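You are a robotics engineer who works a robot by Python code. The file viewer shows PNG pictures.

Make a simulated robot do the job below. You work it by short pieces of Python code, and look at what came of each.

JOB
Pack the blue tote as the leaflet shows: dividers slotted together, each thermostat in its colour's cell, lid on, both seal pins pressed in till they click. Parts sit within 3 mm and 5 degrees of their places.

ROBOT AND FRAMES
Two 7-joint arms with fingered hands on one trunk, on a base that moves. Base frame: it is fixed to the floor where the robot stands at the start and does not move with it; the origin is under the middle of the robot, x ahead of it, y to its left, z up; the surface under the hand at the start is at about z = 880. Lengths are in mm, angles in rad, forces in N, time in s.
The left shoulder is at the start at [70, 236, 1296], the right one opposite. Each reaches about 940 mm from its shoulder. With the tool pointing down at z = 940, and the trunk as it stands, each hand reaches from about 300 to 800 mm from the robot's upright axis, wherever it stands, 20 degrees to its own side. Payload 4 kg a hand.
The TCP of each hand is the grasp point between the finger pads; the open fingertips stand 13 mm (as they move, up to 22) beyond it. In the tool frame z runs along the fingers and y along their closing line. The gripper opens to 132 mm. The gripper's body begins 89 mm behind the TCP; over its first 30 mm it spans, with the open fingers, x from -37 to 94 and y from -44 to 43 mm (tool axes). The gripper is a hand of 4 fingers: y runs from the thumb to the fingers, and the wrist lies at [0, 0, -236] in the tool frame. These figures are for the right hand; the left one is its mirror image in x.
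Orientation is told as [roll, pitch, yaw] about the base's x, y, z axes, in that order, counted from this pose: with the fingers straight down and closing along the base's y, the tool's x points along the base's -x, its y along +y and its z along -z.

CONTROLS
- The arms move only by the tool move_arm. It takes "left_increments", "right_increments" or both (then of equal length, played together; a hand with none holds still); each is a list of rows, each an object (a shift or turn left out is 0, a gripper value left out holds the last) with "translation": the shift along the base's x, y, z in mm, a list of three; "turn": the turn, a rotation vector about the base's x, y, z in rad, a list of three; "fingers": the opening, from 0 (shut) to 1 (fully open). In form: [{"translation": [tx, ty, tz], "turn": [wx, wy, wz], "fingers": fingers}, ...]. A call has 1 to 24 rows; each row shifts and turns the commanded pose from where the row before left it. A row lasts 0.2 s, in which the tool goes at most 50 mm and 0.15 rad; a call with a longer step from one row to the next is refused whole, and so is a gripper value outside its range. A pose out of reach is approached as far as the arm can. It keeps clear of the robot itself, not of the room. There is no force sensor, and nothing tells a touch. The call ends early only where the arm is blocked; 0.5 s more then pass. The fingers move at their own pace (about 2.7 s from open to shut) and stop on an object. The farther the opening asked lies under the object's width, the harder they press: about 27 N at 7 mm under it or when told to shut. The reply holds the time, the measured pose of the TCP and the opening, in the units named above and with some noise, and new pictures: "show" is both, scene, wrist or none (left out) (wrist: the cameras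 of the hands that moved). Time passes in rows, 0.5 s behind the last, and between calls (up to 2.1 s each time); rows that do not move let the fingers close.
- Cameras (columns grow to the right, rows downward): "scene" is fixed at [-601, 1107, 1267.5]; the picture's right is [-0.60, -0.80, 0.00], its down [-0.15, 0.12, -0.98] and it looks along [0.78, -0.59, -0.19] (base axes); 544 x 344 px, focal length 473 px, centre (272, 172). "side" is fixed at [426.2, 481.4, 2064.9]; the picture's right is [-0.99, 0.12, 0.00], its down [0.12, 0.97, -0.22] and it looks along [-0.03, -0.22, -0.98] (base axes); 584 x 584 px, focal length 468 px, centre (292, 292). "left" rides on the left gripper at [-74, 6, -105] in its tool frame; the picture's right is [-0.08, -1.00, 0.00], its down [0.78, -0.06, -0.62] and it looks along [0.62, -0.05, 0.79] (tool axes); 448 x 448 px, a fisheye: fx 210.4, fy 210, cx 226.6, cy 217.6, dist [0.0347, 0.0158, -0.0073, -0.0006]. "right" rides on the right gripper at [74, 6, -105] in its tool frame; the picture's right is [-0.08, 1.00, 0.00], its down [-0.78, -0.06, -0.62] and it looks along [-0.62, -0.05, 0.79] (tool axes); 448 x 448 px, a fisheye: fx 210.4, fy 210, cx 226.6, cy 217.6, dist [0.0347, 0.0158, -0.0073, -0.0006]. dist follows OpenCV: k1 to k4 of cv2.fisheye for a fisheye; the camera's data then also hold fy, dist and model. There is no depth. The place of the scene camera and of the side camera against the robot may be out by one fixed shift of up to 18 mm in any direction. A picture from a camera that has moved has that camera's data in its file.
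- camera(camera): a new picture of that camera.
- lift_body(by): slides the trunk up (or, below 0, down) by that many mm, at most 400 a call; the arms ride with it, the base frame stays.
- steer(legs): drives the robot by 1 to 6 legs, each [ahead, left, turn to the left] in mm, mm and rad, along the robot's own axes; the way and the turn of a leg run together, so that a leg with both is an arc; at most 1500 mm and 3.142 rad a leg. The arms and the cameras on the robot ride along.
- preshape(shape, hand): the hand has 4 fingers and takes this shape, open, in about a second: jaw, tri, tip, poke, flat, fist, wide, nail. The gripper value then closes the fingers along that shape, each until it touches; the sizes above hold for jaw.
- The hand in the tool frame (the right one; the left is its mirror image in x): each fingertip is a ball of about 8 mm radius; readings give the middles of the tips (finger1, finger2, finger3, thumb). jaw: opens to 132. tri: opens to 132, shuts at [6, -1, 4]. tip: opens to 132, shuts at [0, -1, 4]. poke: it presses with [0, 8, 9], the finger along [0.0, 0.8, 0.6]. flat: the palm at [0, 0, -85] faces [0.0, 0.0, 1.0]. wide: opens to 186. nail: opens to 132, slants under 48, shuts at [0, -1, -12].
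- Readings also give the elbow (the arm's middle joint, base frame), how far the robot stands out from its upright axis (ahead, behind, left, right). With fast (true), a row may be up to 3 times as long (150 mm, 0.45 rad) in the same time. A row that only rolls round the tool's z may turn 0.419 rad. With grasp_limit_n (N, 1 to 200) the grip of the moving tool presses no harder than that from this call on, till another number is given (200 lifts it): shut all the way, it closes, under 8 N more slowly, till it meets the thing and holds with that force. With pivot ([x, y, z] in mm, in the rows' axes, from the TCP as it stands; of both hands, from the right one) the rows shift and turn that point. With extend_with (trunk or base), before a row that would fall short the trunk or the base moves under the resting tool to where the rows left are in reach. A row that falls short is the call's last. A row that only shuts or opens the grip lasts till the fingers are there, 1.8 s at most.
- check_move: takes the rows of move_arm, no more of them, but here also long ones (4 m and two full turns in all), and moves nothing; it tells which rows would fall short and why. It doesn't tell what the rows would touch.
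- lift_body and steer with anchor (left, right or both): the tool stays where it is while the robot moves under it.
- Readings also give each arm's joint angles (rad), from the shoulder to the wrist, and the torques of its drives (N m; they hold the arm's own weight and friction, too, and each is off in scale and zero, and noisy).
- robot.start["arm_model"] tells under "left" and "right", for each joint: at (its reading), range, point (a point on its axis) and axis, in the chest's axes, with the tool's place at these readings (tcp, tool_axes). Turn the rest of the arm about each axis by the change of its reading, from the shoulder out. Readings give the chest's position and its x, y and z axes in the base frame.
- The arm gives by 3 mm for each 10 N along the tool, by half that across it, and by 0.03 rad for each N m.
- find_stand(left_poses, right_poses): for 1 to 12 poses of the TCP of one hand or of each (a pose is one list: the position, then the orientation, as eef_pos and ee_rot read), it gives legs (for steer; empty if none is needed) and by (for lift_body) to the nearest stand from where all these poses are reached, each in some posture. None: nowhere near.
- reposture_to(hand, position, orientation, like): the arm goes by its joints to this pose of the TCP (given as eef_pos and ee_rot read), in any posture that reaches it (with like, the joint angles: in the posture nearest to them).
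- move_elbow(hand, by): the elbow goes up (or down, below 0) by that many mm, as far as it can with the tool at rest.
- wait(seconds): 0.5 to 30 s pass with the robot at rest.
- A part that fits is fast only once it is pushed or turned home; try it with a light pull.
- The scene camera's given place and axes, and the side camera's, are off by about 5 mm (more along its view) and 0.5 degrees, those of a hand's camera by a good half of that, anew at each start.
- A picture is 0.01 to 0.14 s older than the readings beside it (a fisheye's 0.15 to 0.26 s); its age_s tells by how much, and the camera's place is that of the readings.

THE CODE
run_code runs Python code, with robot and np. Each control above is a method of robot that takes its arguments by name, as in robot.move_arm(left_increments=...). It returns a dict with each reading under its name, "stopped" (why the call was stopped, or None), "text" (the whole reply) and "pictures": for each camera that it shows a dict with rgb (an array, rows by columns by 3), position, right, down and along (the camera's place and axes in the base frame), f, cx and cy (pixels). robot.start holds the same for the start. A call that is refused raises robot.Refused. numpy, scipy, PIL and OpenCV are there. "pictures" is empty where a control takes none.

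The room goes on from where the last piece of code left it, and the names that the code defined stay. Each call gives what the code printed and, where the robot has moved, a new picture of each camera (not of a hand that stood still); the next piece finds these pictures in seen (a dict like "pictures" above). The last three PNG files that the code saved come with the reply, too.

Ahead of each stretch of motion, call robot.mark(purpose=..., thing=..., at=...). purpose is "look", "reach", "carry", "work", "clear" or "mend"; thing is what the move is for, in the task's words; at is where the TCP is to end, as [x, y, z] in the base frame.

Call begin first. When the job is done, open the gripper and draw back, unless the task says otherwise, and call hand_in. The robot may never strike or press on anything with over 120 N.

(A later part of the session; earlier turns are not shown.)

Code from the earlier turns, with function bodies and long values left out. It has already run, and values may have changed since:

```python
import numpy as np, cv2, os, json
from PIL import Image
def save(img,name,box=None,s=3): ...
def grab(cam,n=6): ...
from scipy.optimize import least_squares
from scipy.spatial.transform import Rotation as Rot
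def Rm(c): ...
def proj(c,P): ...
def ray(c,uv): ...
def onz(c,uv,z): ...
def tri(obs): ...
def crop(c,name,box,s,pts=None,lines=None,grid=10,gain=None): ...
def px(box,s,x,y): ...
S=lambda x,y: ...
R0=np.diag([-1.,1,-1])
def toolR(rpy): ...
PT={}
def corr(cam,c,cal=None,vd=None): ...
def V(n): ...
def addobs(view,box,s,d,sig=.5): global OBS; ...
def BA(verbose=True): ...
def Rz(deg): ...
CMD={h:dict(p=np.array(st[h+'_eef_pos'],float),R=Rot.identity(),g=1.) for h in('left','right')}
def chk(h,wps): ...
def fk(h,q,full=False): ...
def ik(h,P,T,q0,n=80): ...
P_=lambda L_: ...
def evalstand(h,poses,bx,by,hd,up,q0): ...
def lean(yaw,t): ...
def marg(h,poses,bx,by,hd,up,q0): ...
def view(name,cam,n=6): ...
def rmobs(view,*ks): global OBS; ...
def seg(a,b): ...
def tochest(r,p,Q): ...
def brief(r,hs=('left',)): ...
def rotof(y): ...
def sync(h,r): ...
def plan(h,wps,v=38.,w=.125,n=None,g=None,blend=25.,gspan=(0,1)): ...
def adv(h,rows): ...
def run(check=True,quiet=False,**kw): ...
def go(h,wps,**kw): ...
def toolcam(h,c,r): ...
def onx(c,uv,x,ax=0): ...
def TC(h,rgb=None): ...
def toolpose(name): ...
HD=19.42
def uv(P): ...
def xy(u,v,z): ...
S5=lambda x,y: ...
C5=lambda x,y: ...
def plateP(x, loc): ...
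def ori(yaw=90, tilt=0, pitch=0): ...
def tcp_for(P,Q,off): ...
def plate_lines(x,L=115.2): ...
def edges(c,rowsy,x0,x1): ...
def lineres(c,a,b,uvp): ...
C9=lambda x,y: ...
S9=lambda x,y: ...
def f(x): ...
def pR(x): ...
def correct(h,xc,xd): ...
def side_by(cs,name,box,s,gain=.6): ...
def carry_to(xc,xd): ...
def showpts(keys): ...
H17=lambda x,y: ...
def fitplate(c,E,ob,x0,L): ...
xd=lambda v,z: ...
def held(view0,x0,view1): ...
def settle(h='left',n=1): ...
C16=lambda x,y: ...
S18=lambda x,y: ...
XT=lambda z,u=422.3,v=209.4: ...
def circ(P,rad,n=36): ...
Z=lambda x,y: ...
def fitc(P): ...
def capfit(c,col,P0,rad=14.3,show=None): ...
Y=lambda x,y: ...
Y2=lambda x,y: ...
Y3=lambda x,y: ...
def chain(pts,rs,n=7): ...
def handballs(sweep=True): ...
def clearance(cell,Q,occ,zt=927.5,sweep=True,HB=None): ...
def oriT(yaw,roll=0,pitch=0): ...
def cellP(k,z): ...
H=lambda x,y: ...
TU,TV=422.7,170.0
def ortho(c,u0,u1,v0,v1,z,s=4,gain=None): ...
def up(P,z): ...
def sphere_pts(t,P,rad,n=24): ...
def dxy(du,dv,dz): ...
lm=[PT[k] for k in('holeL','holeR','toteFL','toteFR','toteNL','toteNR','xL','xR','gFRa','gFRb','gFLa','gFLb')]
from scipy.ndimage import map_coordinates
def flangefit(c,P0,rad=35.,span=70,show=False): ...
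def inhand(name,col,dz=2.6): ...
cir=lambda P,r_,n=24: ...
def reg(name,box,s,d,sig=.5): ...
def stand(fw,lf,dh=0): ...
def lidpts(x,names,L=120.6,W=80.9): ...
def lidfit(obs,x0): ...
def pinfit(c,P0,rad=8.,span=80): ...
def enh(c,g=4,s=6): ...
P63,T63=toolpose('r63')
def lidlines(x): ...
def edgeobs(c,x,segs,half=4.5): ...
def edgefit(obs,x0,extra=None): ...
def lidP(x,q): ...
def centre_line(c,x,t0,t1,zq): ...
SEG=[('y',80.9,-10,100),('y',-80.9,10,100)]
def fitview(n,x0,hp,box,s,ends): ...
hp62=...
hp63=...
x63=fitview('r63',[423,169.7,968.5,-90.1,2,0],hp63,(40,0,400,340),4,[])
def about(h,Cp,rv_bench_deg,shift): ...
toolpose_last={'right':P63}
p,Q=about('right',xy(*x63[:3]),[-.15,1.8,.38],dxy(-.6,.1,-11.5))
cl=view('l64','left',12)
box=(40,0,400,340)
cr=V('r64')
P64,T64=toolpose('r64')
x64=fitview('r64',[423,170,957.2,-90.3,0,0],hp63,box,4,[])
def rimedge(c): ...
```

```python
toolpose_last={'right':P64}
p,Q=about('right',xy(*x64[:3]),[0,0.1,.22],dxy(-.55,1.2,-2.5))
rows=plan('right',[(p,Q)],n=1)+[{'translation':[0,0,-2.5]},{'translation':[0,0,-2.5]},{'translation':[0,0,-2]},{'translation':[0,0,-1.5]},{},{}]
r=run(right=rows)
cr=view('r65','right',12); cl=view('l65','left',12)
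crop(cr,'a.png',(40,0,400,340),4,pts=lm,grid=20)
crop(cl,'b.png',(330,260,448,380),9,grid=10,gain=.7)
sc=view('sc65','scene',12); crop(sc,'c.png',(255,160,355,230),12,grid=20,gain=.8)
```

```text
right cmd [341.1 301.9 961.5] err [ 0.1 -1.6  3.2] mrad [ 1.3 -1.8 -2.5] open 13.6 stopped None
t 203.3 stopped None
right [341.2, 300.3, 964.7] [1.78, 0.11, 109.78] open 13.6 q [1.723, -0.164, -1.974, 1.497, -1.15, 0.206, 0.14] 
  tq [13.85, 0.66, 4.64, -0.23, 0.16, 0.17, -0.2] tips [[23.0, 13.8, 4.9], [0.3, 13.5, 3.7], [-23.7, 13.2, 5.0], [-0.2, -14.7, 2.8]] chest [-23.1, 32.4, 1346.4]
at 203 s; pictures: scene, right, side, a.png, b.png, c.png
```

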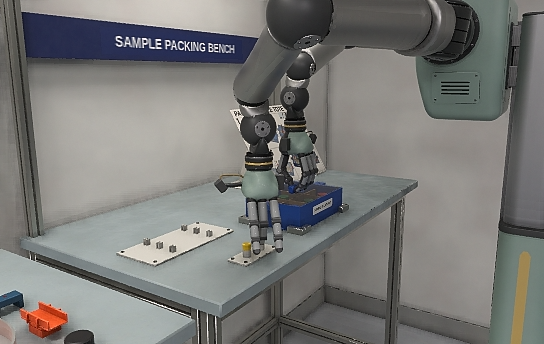

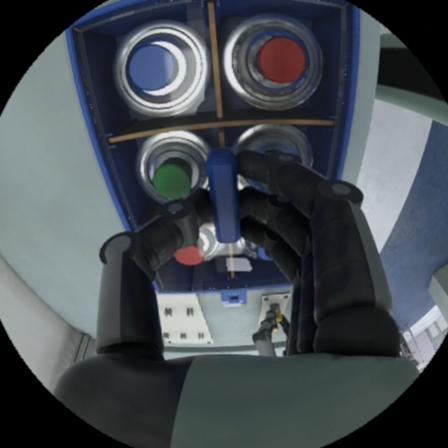

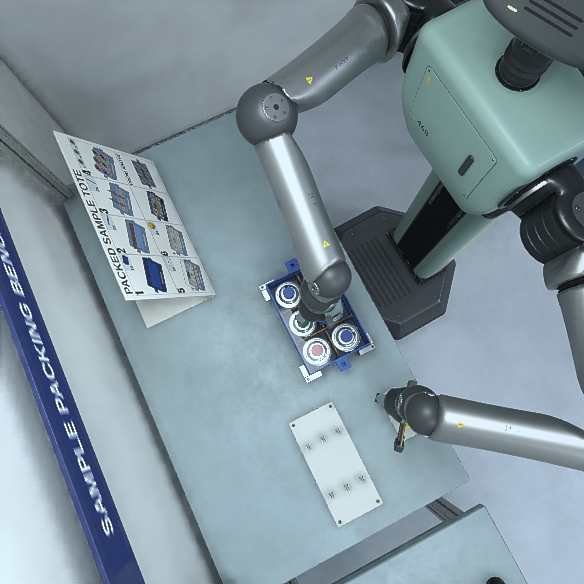

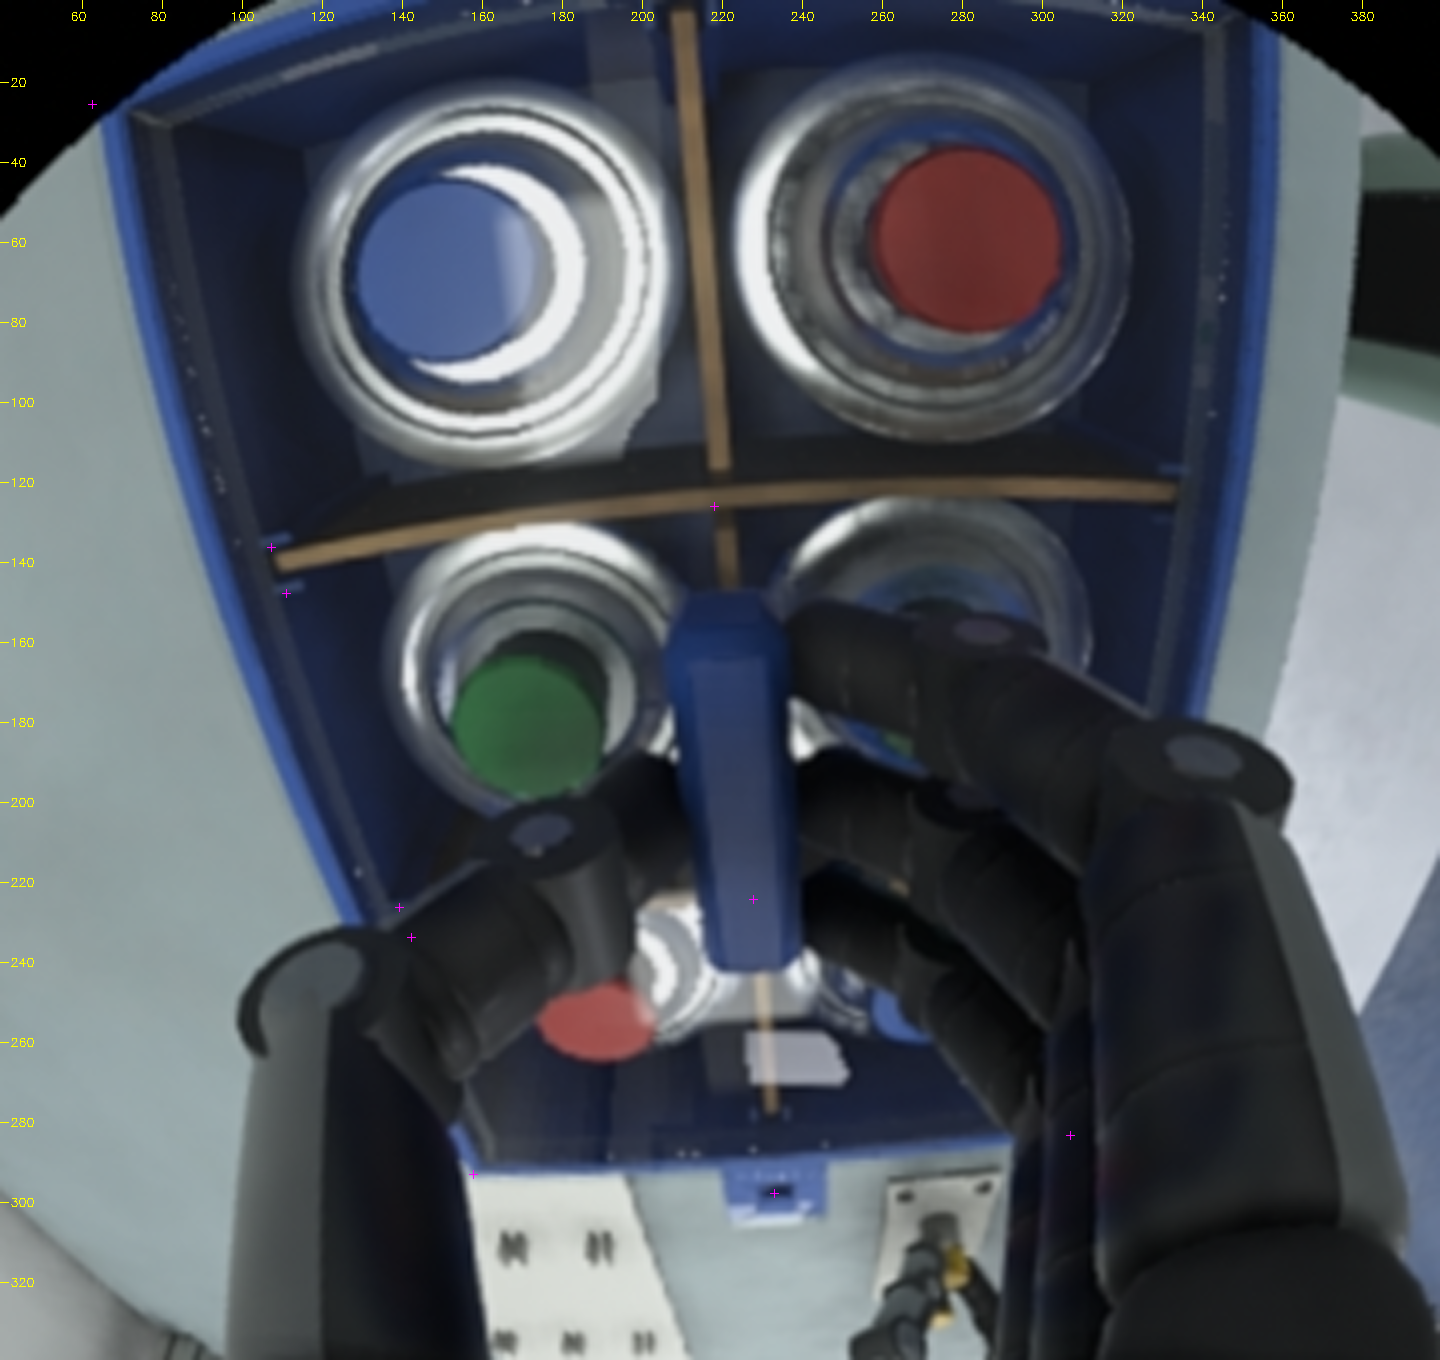

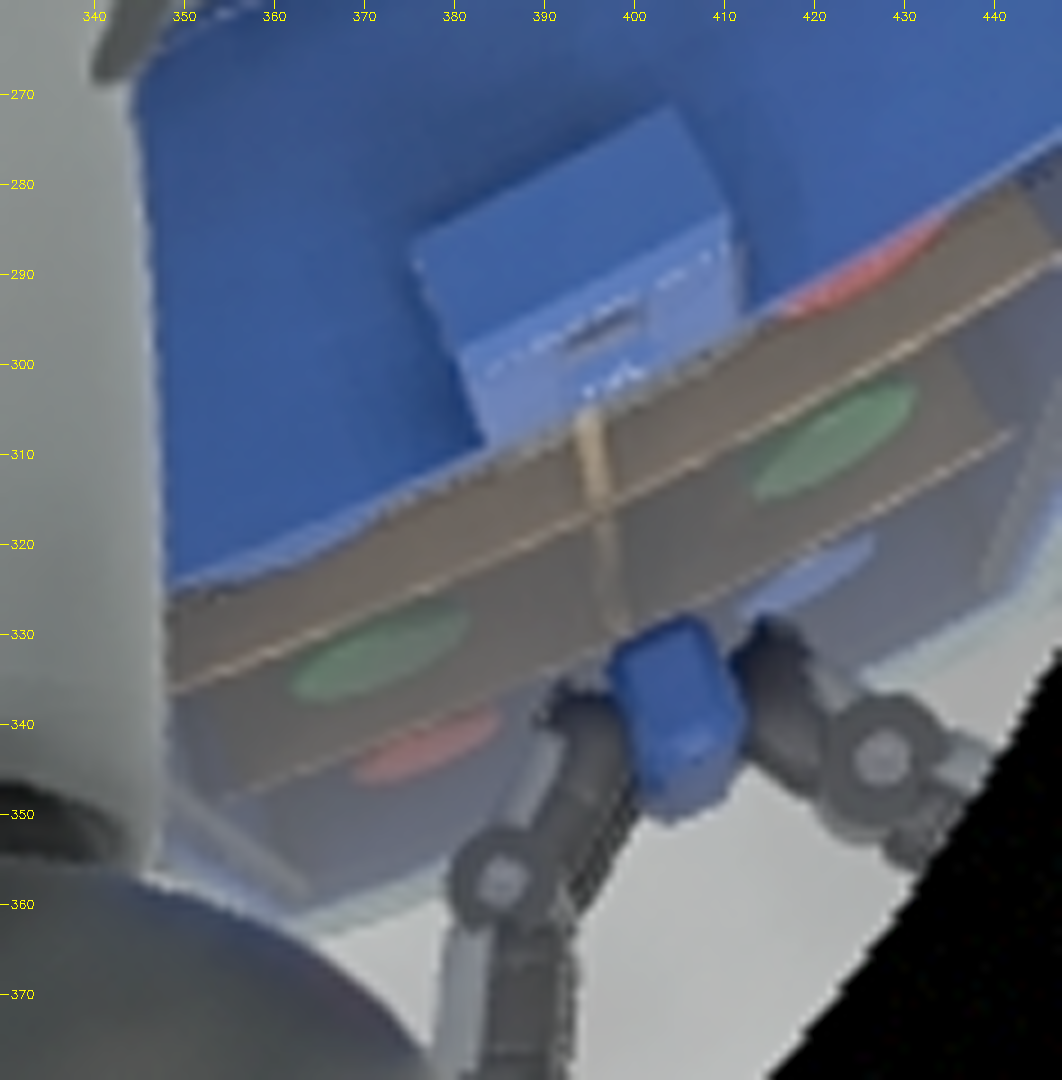

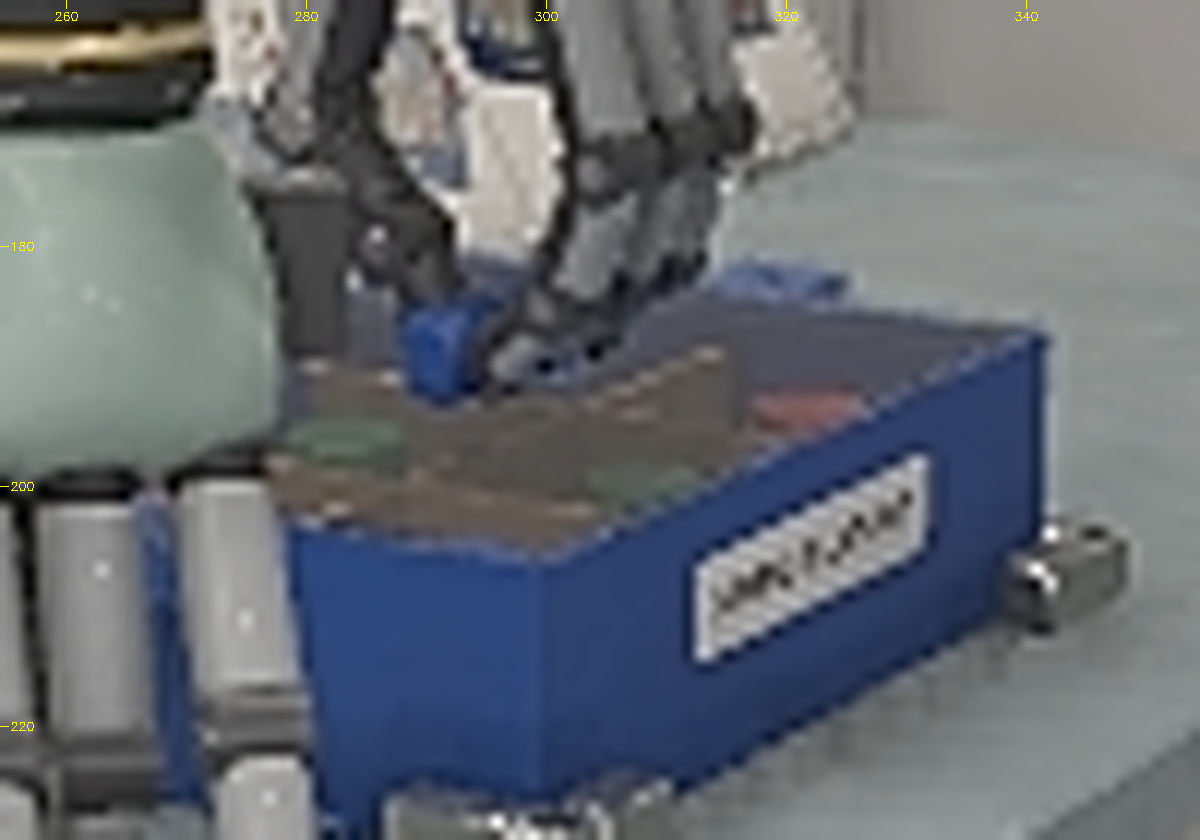

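```python
cl=V('l65'); box=(370,268,420,318)
pts=[xy(422.6+s*14,318.9,z) for s in(1,-1) for z in(937.2,947.2,950.2)]
crop(cl,'a.png',box,20,grid=10,gain=.8,pts=pts)
def prof(c,u,v,z0,z1):
    zs=np.arange(z0,z1,.5); out=[]
    for z in zs:
        w=proj(c,np.array([xy(uu,v,z) for uu in u])); out.append([np.mean(map_coordinates(c['rgb'][...,k].astype(float),[w[:,1],w[:,0]],order=1)) for k in range(3)])
    return zs,np.array(out)
for n in('l62','l64','l65'):
    zs,o=prof(V(n),np.r_[np.arange(411,415.1,.5),np.arange(430,434.1,.5)],318.9,943,961); print(n,[(float(z),int(a[0])) for z,a in zip(zs,o)])
reg('r65',(40,0,400,340),4,{'toteFL':(478,1171),'holeL':(776,1192),'xR':(722,495)})
cr=V('r65'); print(rimedge(cr)); print(uv(toolpose('r65')[0]))
crop(enh(cr,5),'b.png',(50,20,150,230),6,grid=20); crop(enh(cr,5),'c.png',(300,0,400,200),6,grid=20)
```

```text
l62 [(943.0, 35), (943.5, 35), (944.0, 35), (944.5, 35), (945.0, 35), (945.5, 34), (946.0, 33), (946.5, 34), (947.0, 39), (947.5, 50), (948.0, 59), (948.5, 61), (949.0, 60), (949.5, 59), (950.0, 59), (950.5, 59), (951.0, 59), (951.5, 60), (952.0, 60), (952.5, 61), (953.0, 61), (953.5, 60), (954.0, 60), (954.5, 59), (955.0, 58), (955.5, 57), (956.0, 57), (956.5, 60), (957.0, 68), (957.5, 73), (958.0, 69), (958.5, 65), (959.0, 68), (959.5, 72), (960.0, 75), (960.5, 75)]
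l64 [(943.0, 36), (943.5, 36), (944.0, 36), (944.5, 35), (945.0, 35), (945.5, 35), (946.0, 35), (946.5, 34), (947.0, 34), (947.5, 37), (948.0, 46), (948.5, 54), (949.0, 57), (949.5, 56), (950.0, 56), (950.5, 55), (951.0, 55), (951.5, 55), (952.0, 55), (952.5, 54), (953.0, 53), (953.5, 53), (954.0, 52), (954.5, 51), (955.0, 50), (955.5, 50), (956.0, 49), (956.5, 49), (957.0, 51), (957.5, 57), (958.0, 60), (958.5, 60), (959.0, 67), (959.5, 78), (960.0, 75), (960.5, 69)]
l65 [(943.0, 36), (943.5, 36), (944.0, 35), (944.5, 35), (945.0, 35), (945.5, 34), (946.0, 36), (946.5, 43), (947.0, 53), (947.5, 58), (948.0, 59), (948.5, 60), (949.0, 64), (949.5, 71), (950.0, 74), (950.5, 72), (951.0, 71), (951.5, 71), (952.0, 72), (952.5, 73), (953.0, 74), (953.5, 74), (954.0, 74), (954.5, 73), (955.0, 73), (955.5, 73), (956.0, 75), (956.5, 78), (957.0, 81), (957.5, 82), (958.0, 83), (958.5, 82), (959.0, 76), (959.5, 70), (960.0, 71), (960.5, 72)]
r65 [ 0.6  1.8 -0.2  0.4 -1.1 -0.1] res [-0.7  0.1  0.6 -0.4 -0.1  0.3]
[[1.1, 1.0, 0.9, 0.7, 0.6, 0.5, 0.5, 0.5], [1.1, 0.3, 0.2, 0.3, 0.3, 0.2, 0.3, 0.1]]
[423.7 170.6 966.1]
at 203 s; pictures: a.png, b.png, c.png
```

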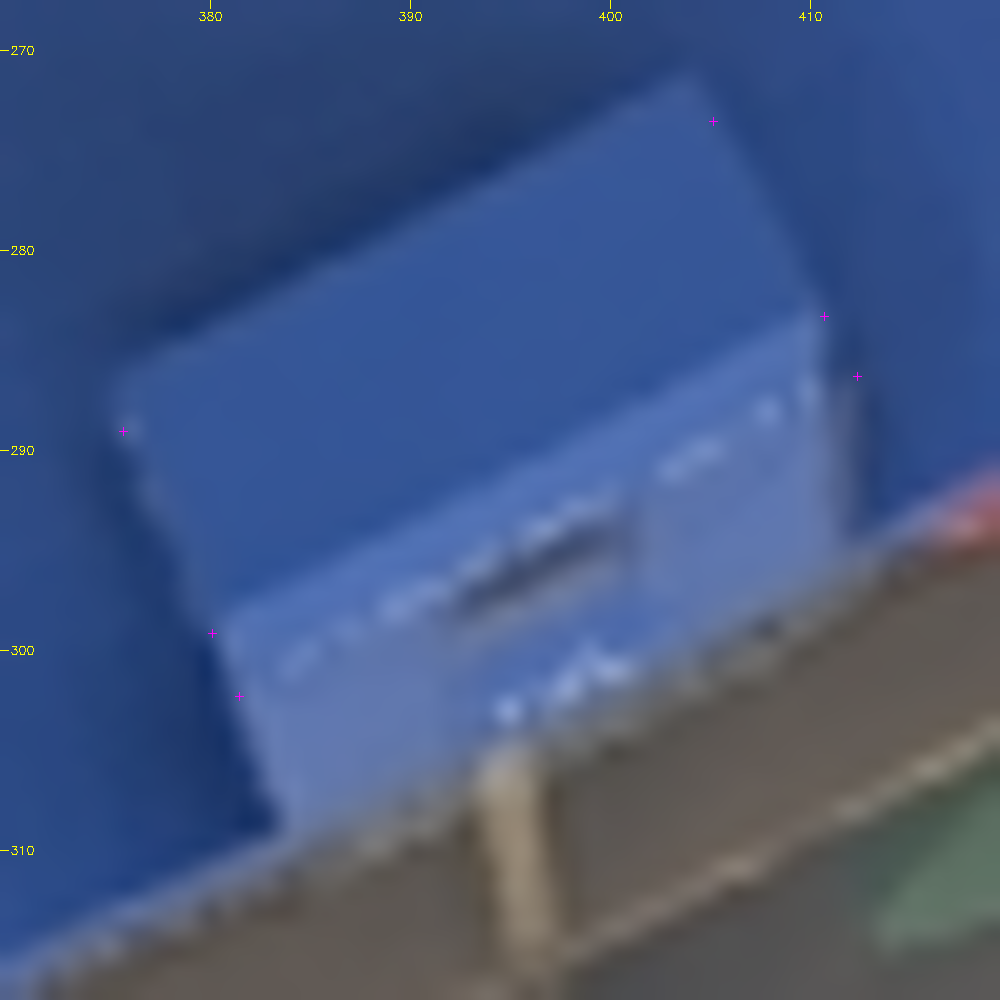

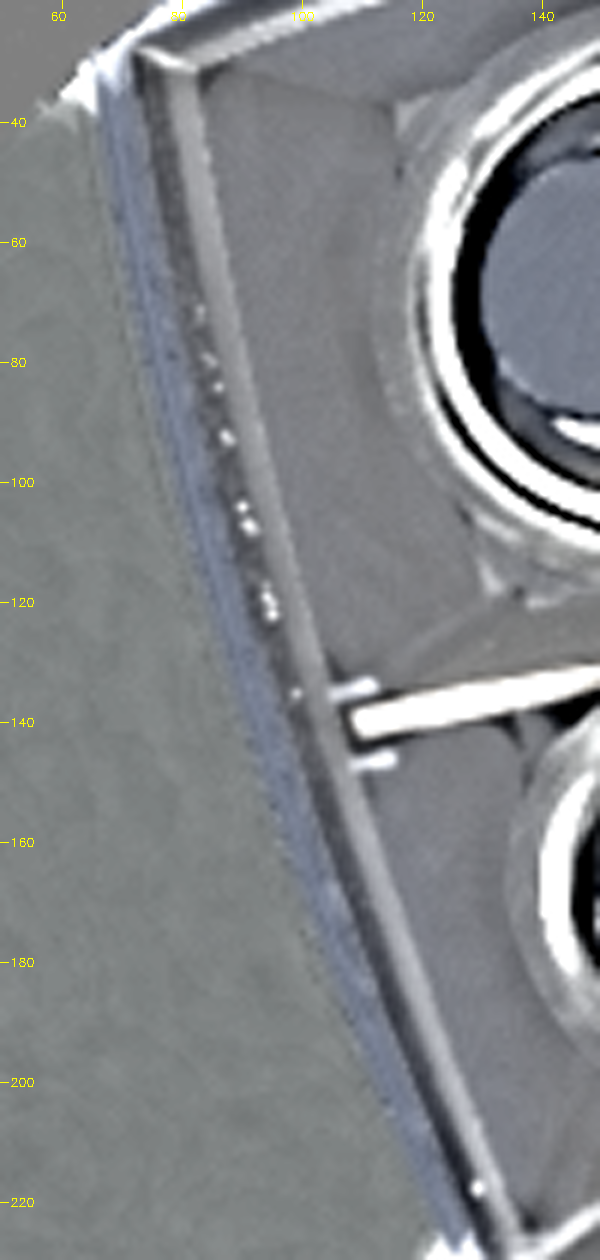

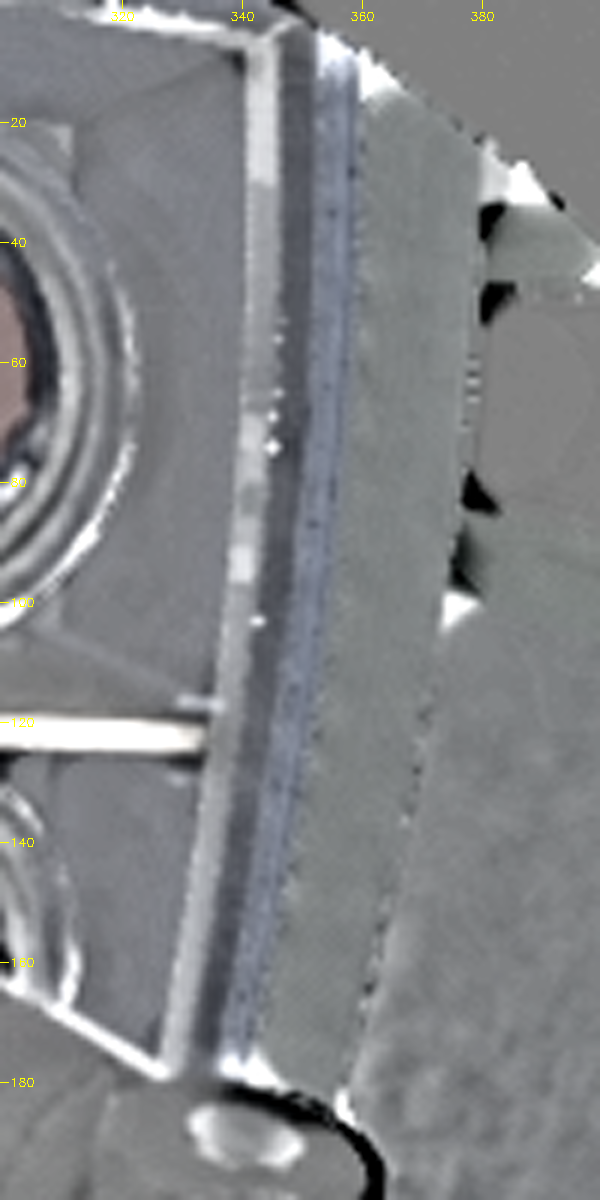

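```python
robot.mark(purpose='clear',thing='lid',at=xy(423,-150,1010).tolist())
r=run(right=[{'translation':[0,0,3.2]},{'fingers':30/132}],quiet=True)
q0=CMD['right']['p']
rowsR=[{'translation':[0,0,6]}]; CMD['right']['p']=q0+[0,0,6]
rowsR+=plan('right',[(up(q0,1012),oriT(90)),(xy(423,-150,1010),)],v=36,blend=22,g=.5,gspan=(.2,1)); CMD['right']['p']=q0
p0=CMD['left']['p']; tgt=up(PT['holeL'],987)+dxy(.3,.6,0)
rows=[{'translation':[0,0,2]},{'translation':[0,0,6]},{'translation':[0,0,8]},{'translation':[0,0,10]}]; CMD['left']['p']=p0+[0,0,26]
rows+=plan('left',[(up(p0,975),),(xy(390,370,995),),(up(tgt,995),),(tgt,)],v=30,blend=16); CMD['left']['p']=p0
print(len(rows),len(rowsR))
robot.mark(purpose='carry',thing='seal pin',at=up(tgt,963).tolist())
r=run(left=rows+[{},{}],right=rowsR)
cl=view('l66','left',12); cr=view('r66','right',12); sc=view('sc66','scene',12); sd=view('sd66','side',12)
print(uv(toolpose('l66')[0]))
crop(cl,'a.png',(100,60,420,340),4,pts=lm,grid=20)
crop(cl,'b.png',(185,150,270,235),12,pts=lm,gain=.8)
crop(sc,'c.png',(235,160,355,235),11,grid=20,gain=.8)
```

```text
right cmd [341.1 301.9 964.7] err [-0.1 -1.7 -0.3] mrad [ 0.6  0.  -0.5] open 34.5 stopped None
12 12
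left cmd [297.2 428.7 987. ] err [-1.9  0.6  1.5] mrad [-1.3  1.8  4.7] open 14.5 stopped None
right cmd [ 448.8   -0.8 1010. ] err [ 1.9 -2.3 -1. ] mrad [-3.5  4.1  0.3] open 64.3 stopped None
t 208.2 stopped None
left [295.3, 429.3, 988.5] [2.06, 0.11, 64.69] open 14.5 q [1.812, 0.831, -2.047, 2.054, -1.267, 0.019, -1.213] 
  tq [24.25, -3.54, 12.46, -0.97, -0.19, -0.07, 0.08] tips [[-22.8, 83.6, 2.0], [-0.5, 13.6, 5.0], [22.8, 82.4, 1.6], [0.2, -15.8, 3.4]] chest [-21.2, 31.6, 1350.2]
right [450.7, -3.1, 1009.0] [0.29, 0.11, 109.43] open 64.3 q [1.916, 0.759, -2.1, 2.173, -1.197, 0.051, -0.169] 
  tq [14.34, -1.32, 6.09, 0.55, -0.36, 0.05, -0.12] tips [[23.4, 39.2, 4.9], [0.4, 40.0, 5.6], [-23.0, 41.6, 4.5], [0.6, -41.2, 2.8]] chest [-21.2, 31.6, 1350.2]
[422.2 305.6 988.6]
at 208 s; pictures: scene, right, left, side, a.png, b.png, c.png
```

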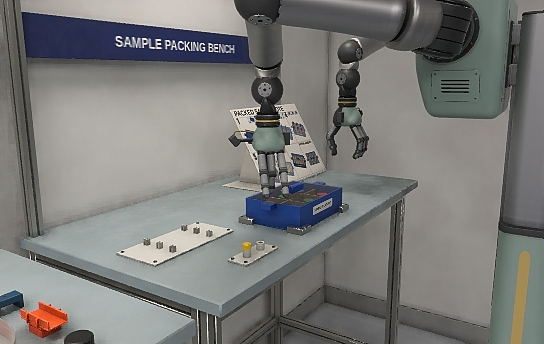

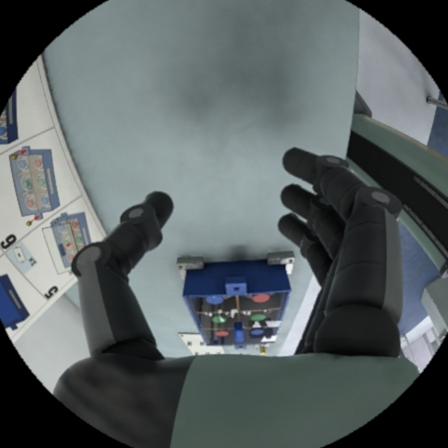

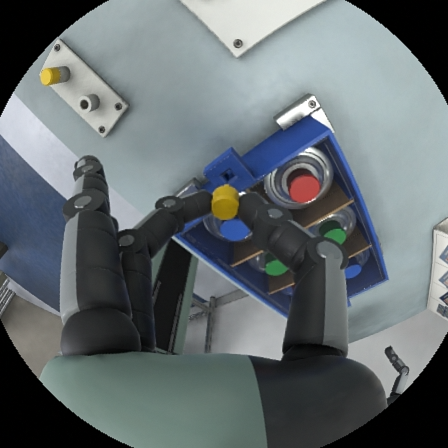

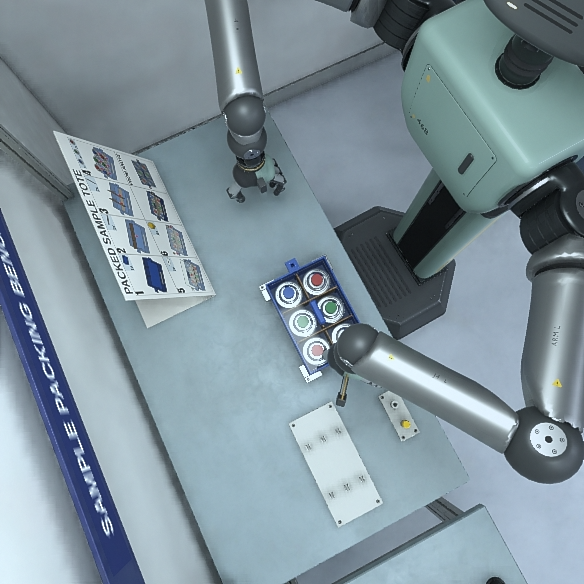

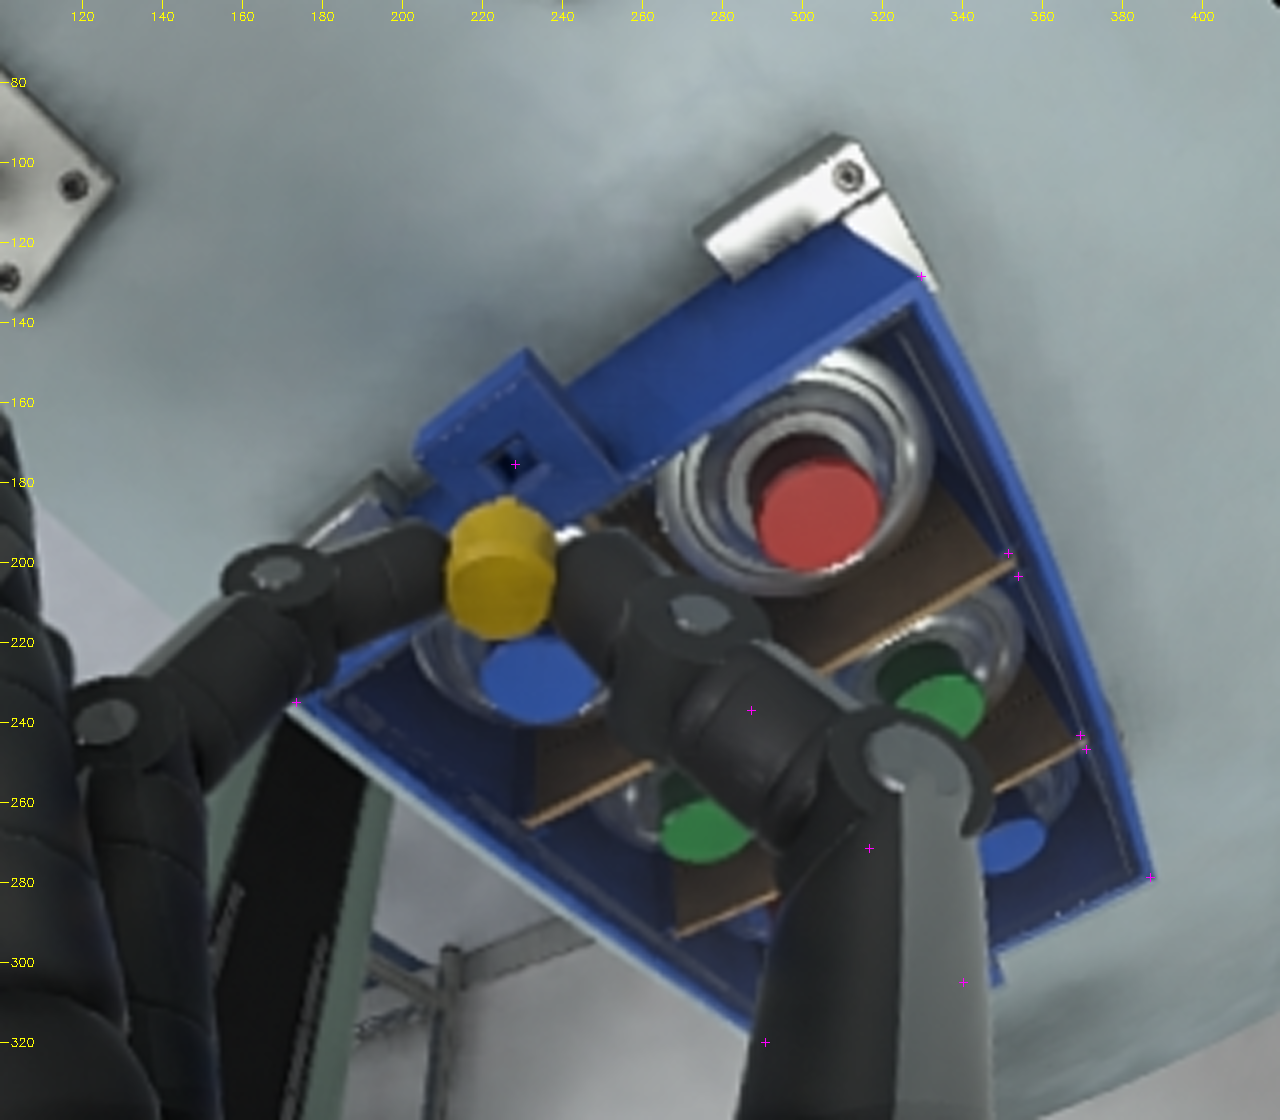

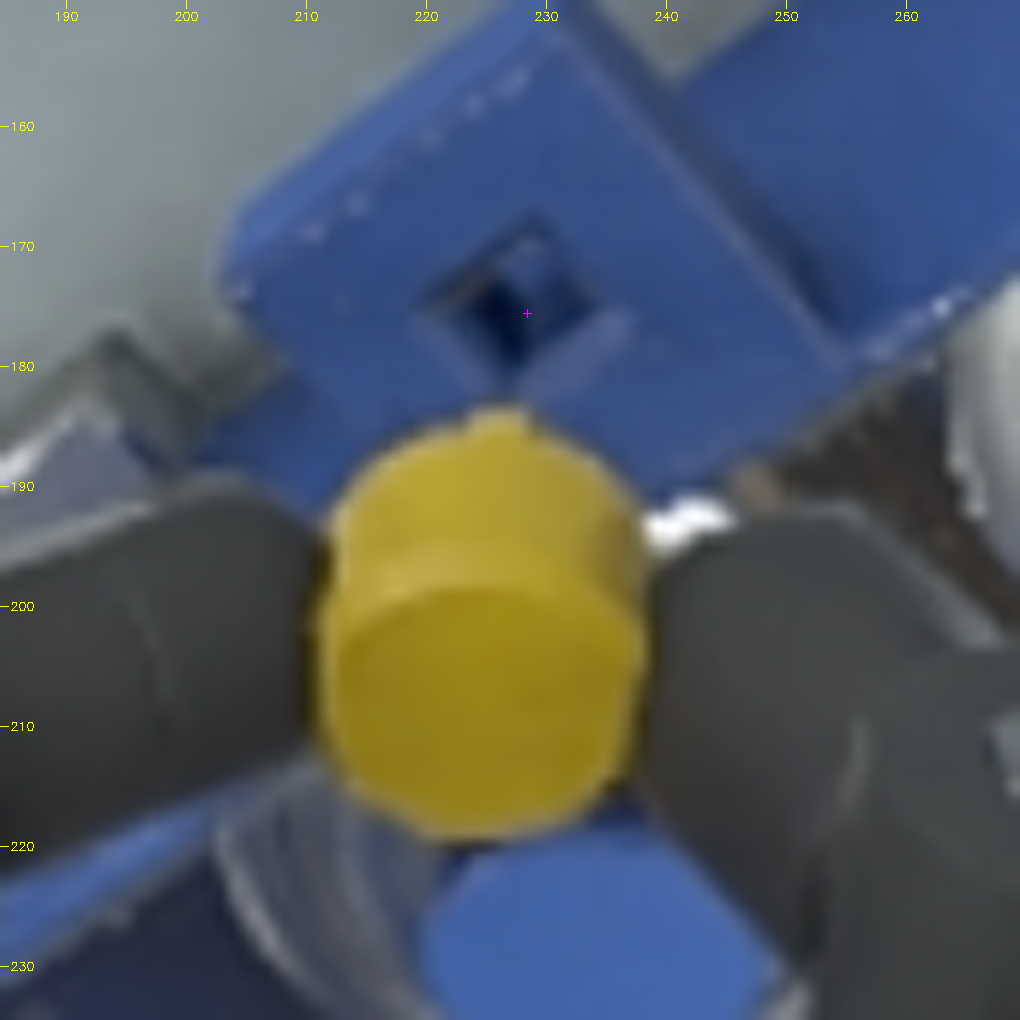

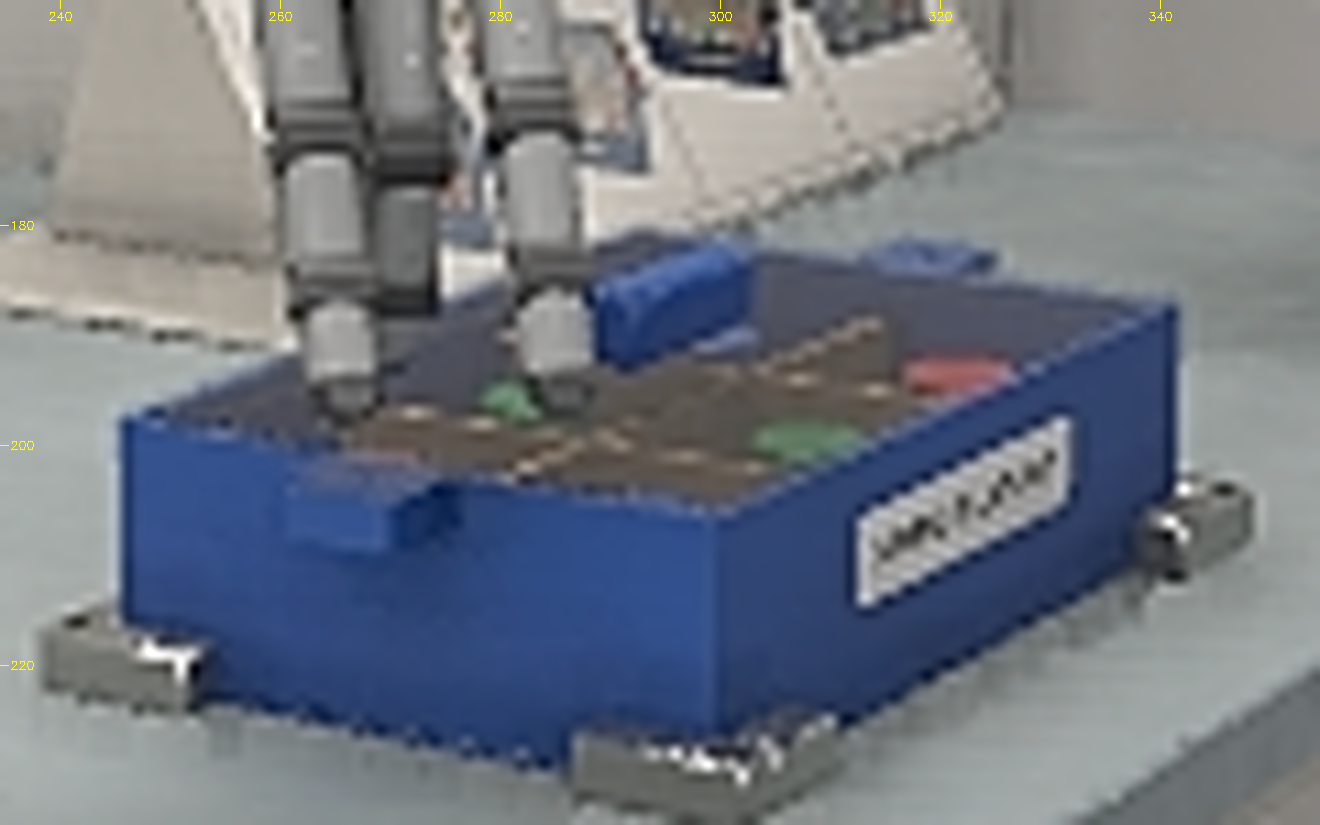

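```python
addobs('l66',(185,150,270,235),12,{'holeL':(513,303,.3)})
reg('l66',(100,60,420,340),4,{'toteFR':(1151,878),'toteFL':(920,277),'clFL':(848,177),'ppFR':(73,186),'ppNR':(6,277)})
cl=V('l66'); P66,T66=toolpose('l66'); print('tool',uv(P66))
# pin geometry from the two sleeve views: silhouette of a cylinder
def sil(c,P,zt,zb,rad,mask):
    im=c['rgb'].astype(float); sc_=(im[...,0]+im[...,1])/2-im[...,2]; away=np.arctan2(*(P-c['position'])[[1,0]]); out=[]
    for zz,a0,sp in((zt,away,mask[0]),(zb,away+np.pi,mask[1])):
        for a in a0+np.radians(np.arange(-sp,sp+1,8)):
            rr=np.arange(rad-3,rad+3,.05); q=up(P,zz)+rr[:,None]*[np.cos(a),np.sin(a),0]; w=proj(c,q)
            s_=map_coordinates(sc_,[w[:,1],w[:,0]],order=1); hi=np.median(s_[:20]); lo=s_[-25:].min()
            if hi-lo>20: out.append((zz==zt,w[np.argmax(s_<(hi+lo)/2)]))
    return out
def headfit(n,P,rad=8.6,h=11.3,dz=-.7,mask=(50,50),free=False):
    c=V(n); ob=sil(c,P,P[2]+dz,P[2]+dz-h,rad,mask)
    def f(x):
        return [np.linalg.norm(onz(c,w,x[2]+dz-(0 if t else h))[:2]-x[:2])-(x[3] if free else rad) for t,w in ob]+[(x[2]-P[2])*.05,(x[3]-rad)*.01]
    s_=least_squares(f,np.r_[P,rad],loss='soft_l1',f_scale=.2); print(n,uv(s_.x[:3]),'r',round(s_.x[3],2),'rms',round(float(np.sqrt(np.mean(s_.fun**2))),2),'-tool',uv(s_.x[:3]-toolpose(n)[0])); return s_.x[:3]
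for n,P in(('l61',PT['pinA']),('l62',PT['pinA']),('l66',P66+dxy(-1.2,-1,-.8))):
    headfit(n,P,free=True); H=headfit(n,P)
tipray=px((185,150,270,235),12,499,408)
for L in(12,14,16,18): print(L,uv(onz(cl,tipray,H[2]-12-L)))
print(uv(PT['holeL']))
```

```text
l66 [ 0.7 -0.6  0.2  1.4  1.6 -0.3] res [ 0.7  0.8 -0.2  0.  -0.5 -0.6 -0.2 -0.1 -0.3 -0.3 -0.1 -0.4]
tool [422.6 305.  988.7]
l61 [352.9 444.5 916.1] r 8.56 rms 0.08 -tool [ -0.6  -0.6 -30.1]
l61 [352.7 444.3 915.7] r 8.6 rms 0.08 -tool [ -0.8  -0.8 -30.5]
l62 [353.2 444.4 916.8] r 8.71 rms 0.12 -tool [-0.6 -0.2  1.2]
l62 [353.6 444.8 917.7] r 8.6 rms 0.12 -tool [-0.2  0.3  2.1]
l66 [ 430.1  312.9 1006.7] r 6.98 rms 0.24 -tool [ 7.5  7.9 18. ]
l66 [423.2 306.  992.3] r 8.6 rms 0.23 -tool [0.7 1.  3.6]
12 [425.2 308.4 968.3]
14 [424.4 307.6 966.3]
16 [423.6 306.8 964.3]
18 [422.9 306.  962.3]
[422.6 304.9 947.2]
at 208 s; pictures: none, as the robot has not moved
```

```python
robot.mark(purpose='work',thing='seal pin',at=up(PT['holeL'],962).tolist())
d=dxy(.7,.3,0)
rows=[{'translation':(d+[0,0,-4]).tolist()},{'translation':[0,0,-6]},{'translation':[0,0,-4]},{'translation':[0,0,-3]},{'translation':[0,0,-3]},{},{}]
r=run(left=rows)
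cl=view('l67','left',12); sc=view('sc67','scene',12)
print(uv(toolpose('l67')[0]))
crop(cl,'b.png',(185,150,270,235),12,pts=lm,gain=.8)
crop(sc,'c.png',(240,170,310,225),14,grid=20,gain=.8)
```

```text
left cmd [297.8 429.2 967. ] err [-1.3  0.3 -0.3] mrad [-0.   2.3  2.7] open 14.5 stopped None
t 209.9 stopped None
left [296.5, 429.5, 966.7] [2.12, 0.06, 64.57] open 14.5 q [1.789, 0.815, -2.093, 2.03, -1.215, -0.01, -1.227] 
  tq [23.97, -3.16, 11.54, -0.77, -0.57, -0.05, 0.19] tips [[-22.8, 83.6, 2.0], [-0.5, 13.6, 5.0], [22.8, 82.4, 1.6], [0.2, -15.8, 3.4]] chest [-21.3, 30.4, 1350.0]
[423.2 306.1 969.8]
at 210 s; pictures: scene, left, side, b.png, c.png
```

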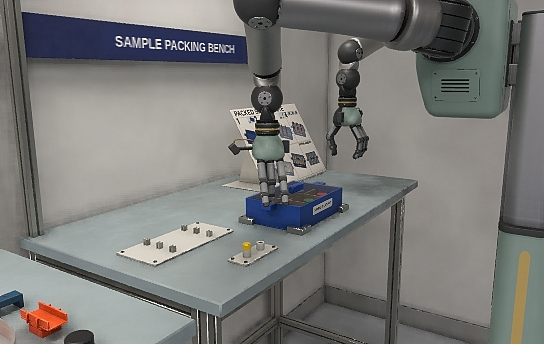

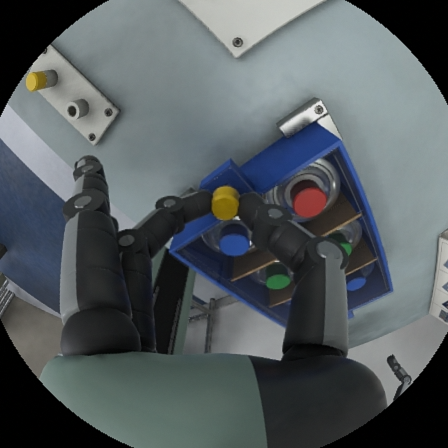

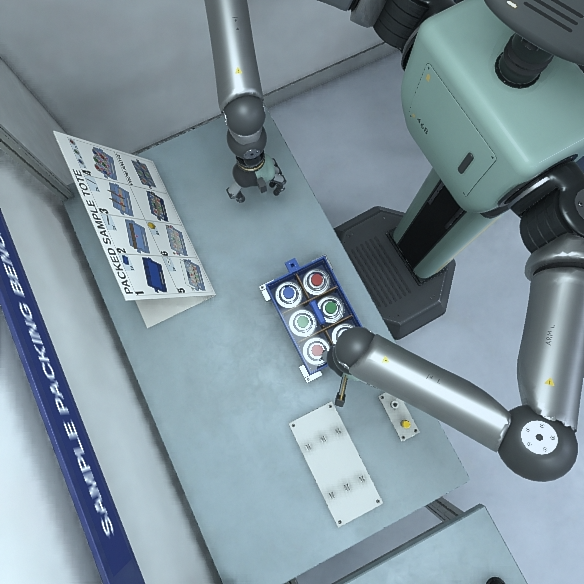

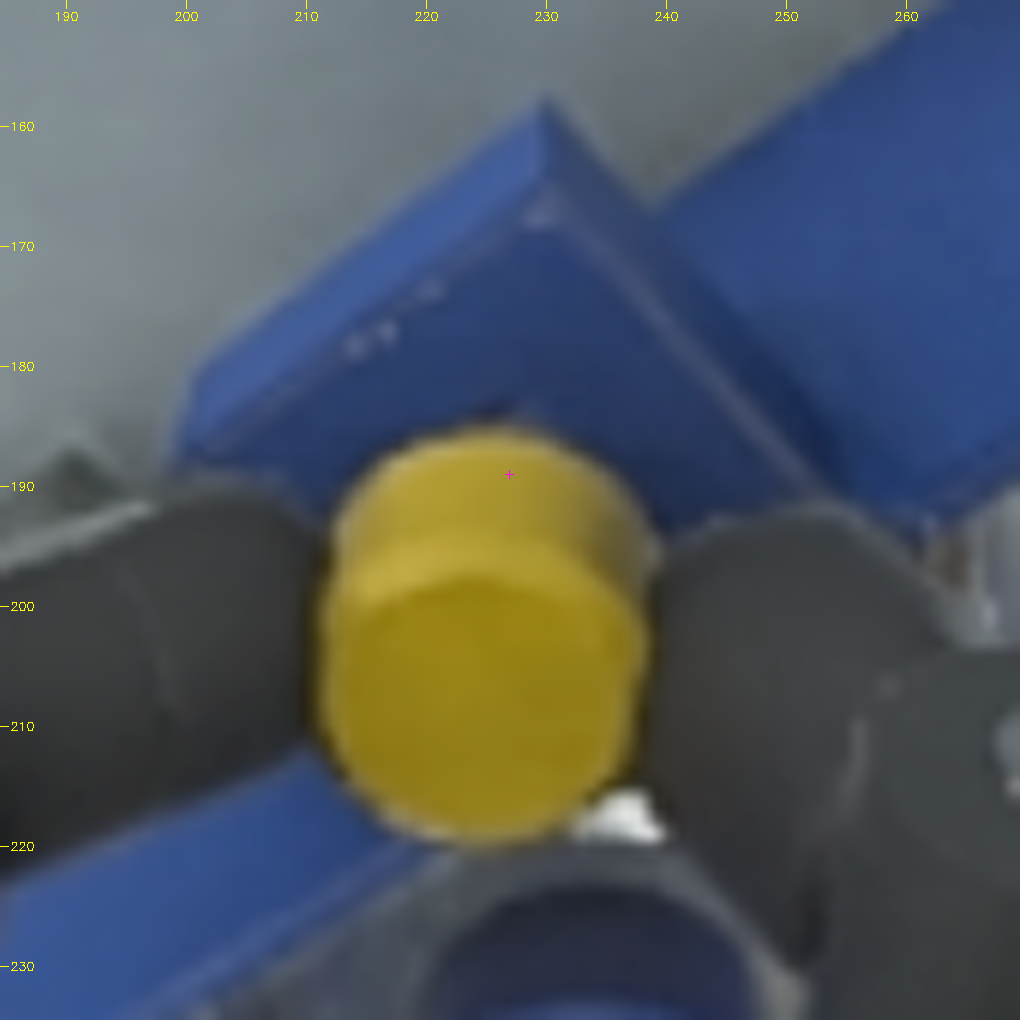

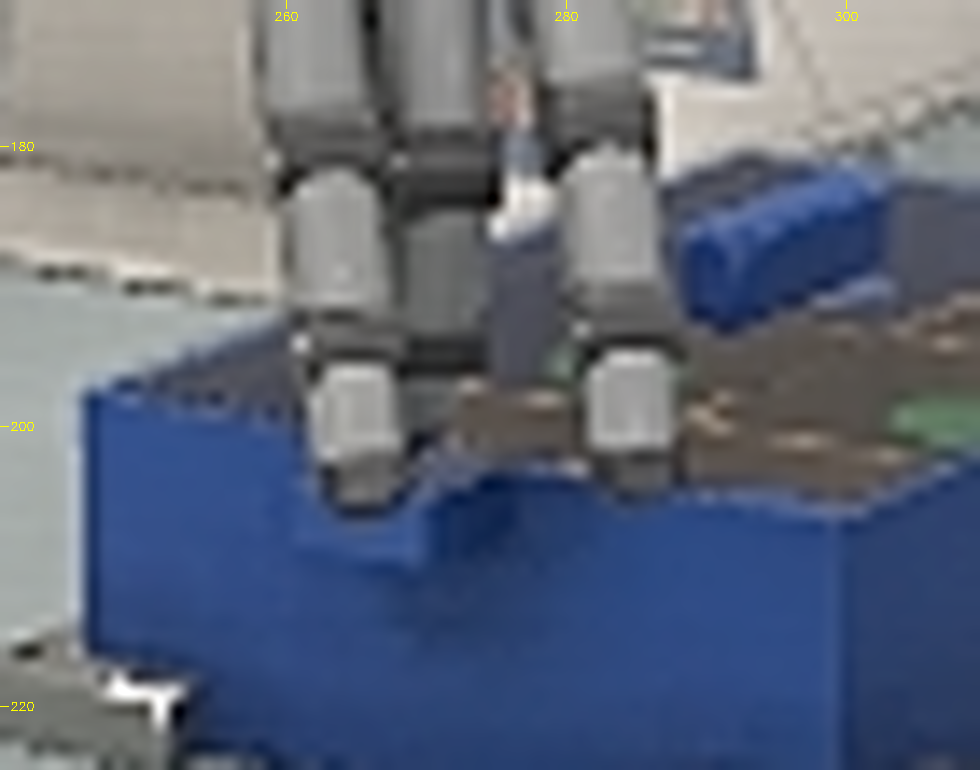

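```python
rows=[{'translation':[0,0,-2.5]},{'translation':[0,0,-2.5]},{'translation':[0,0,-2]},{'translation':[0,0,-2]},{},{}]
r=run(left=rows)
cl=view('l68','left',12); sc=view('sc68','scene',12)
print(uv(toolpose('l68')[0]))
side_=[]
for n in('l66','l67','l68'):
    crop(V(n),'t.png',(195,150,260,230),9,gain=.8); side_.append(np.array(Image.open('t.png')))
Image.fromarray(np.hstack(side_)).save('a.png')
crop(cl,'b.png',(100,60,420,340),4,pts=lm,grid=20)
```

```text
left cmd [297.8 429.2 958. ] err [-0.4 -0.9  5.6] mrad [-0.4  1.4  2.7] open 14.7 stopped None
t 211.2 stopped None
left [297.4, 428.3, 963.6] [2.06, 0.06, 64.57] open 14.7 q [1.777, 0.812, -2.094, 2.019, -1.206, -0.021, -1.232] 
  tq [18.65, -3.63, 8.3, -1.36, -0.06, -0.46, 0.1] tips [[-22.8, 83.6, 2.0], [-0.5, 13.6, 5.0], [22.8, 82.4, 1.6], [1.4, -15.0, 3.4]] chest [-22.8, 30.5, 1350.7]
[424.4 304.9 963.5]
at 211 s; pictures: scene, left, side, t.png, a.png, b.png
```

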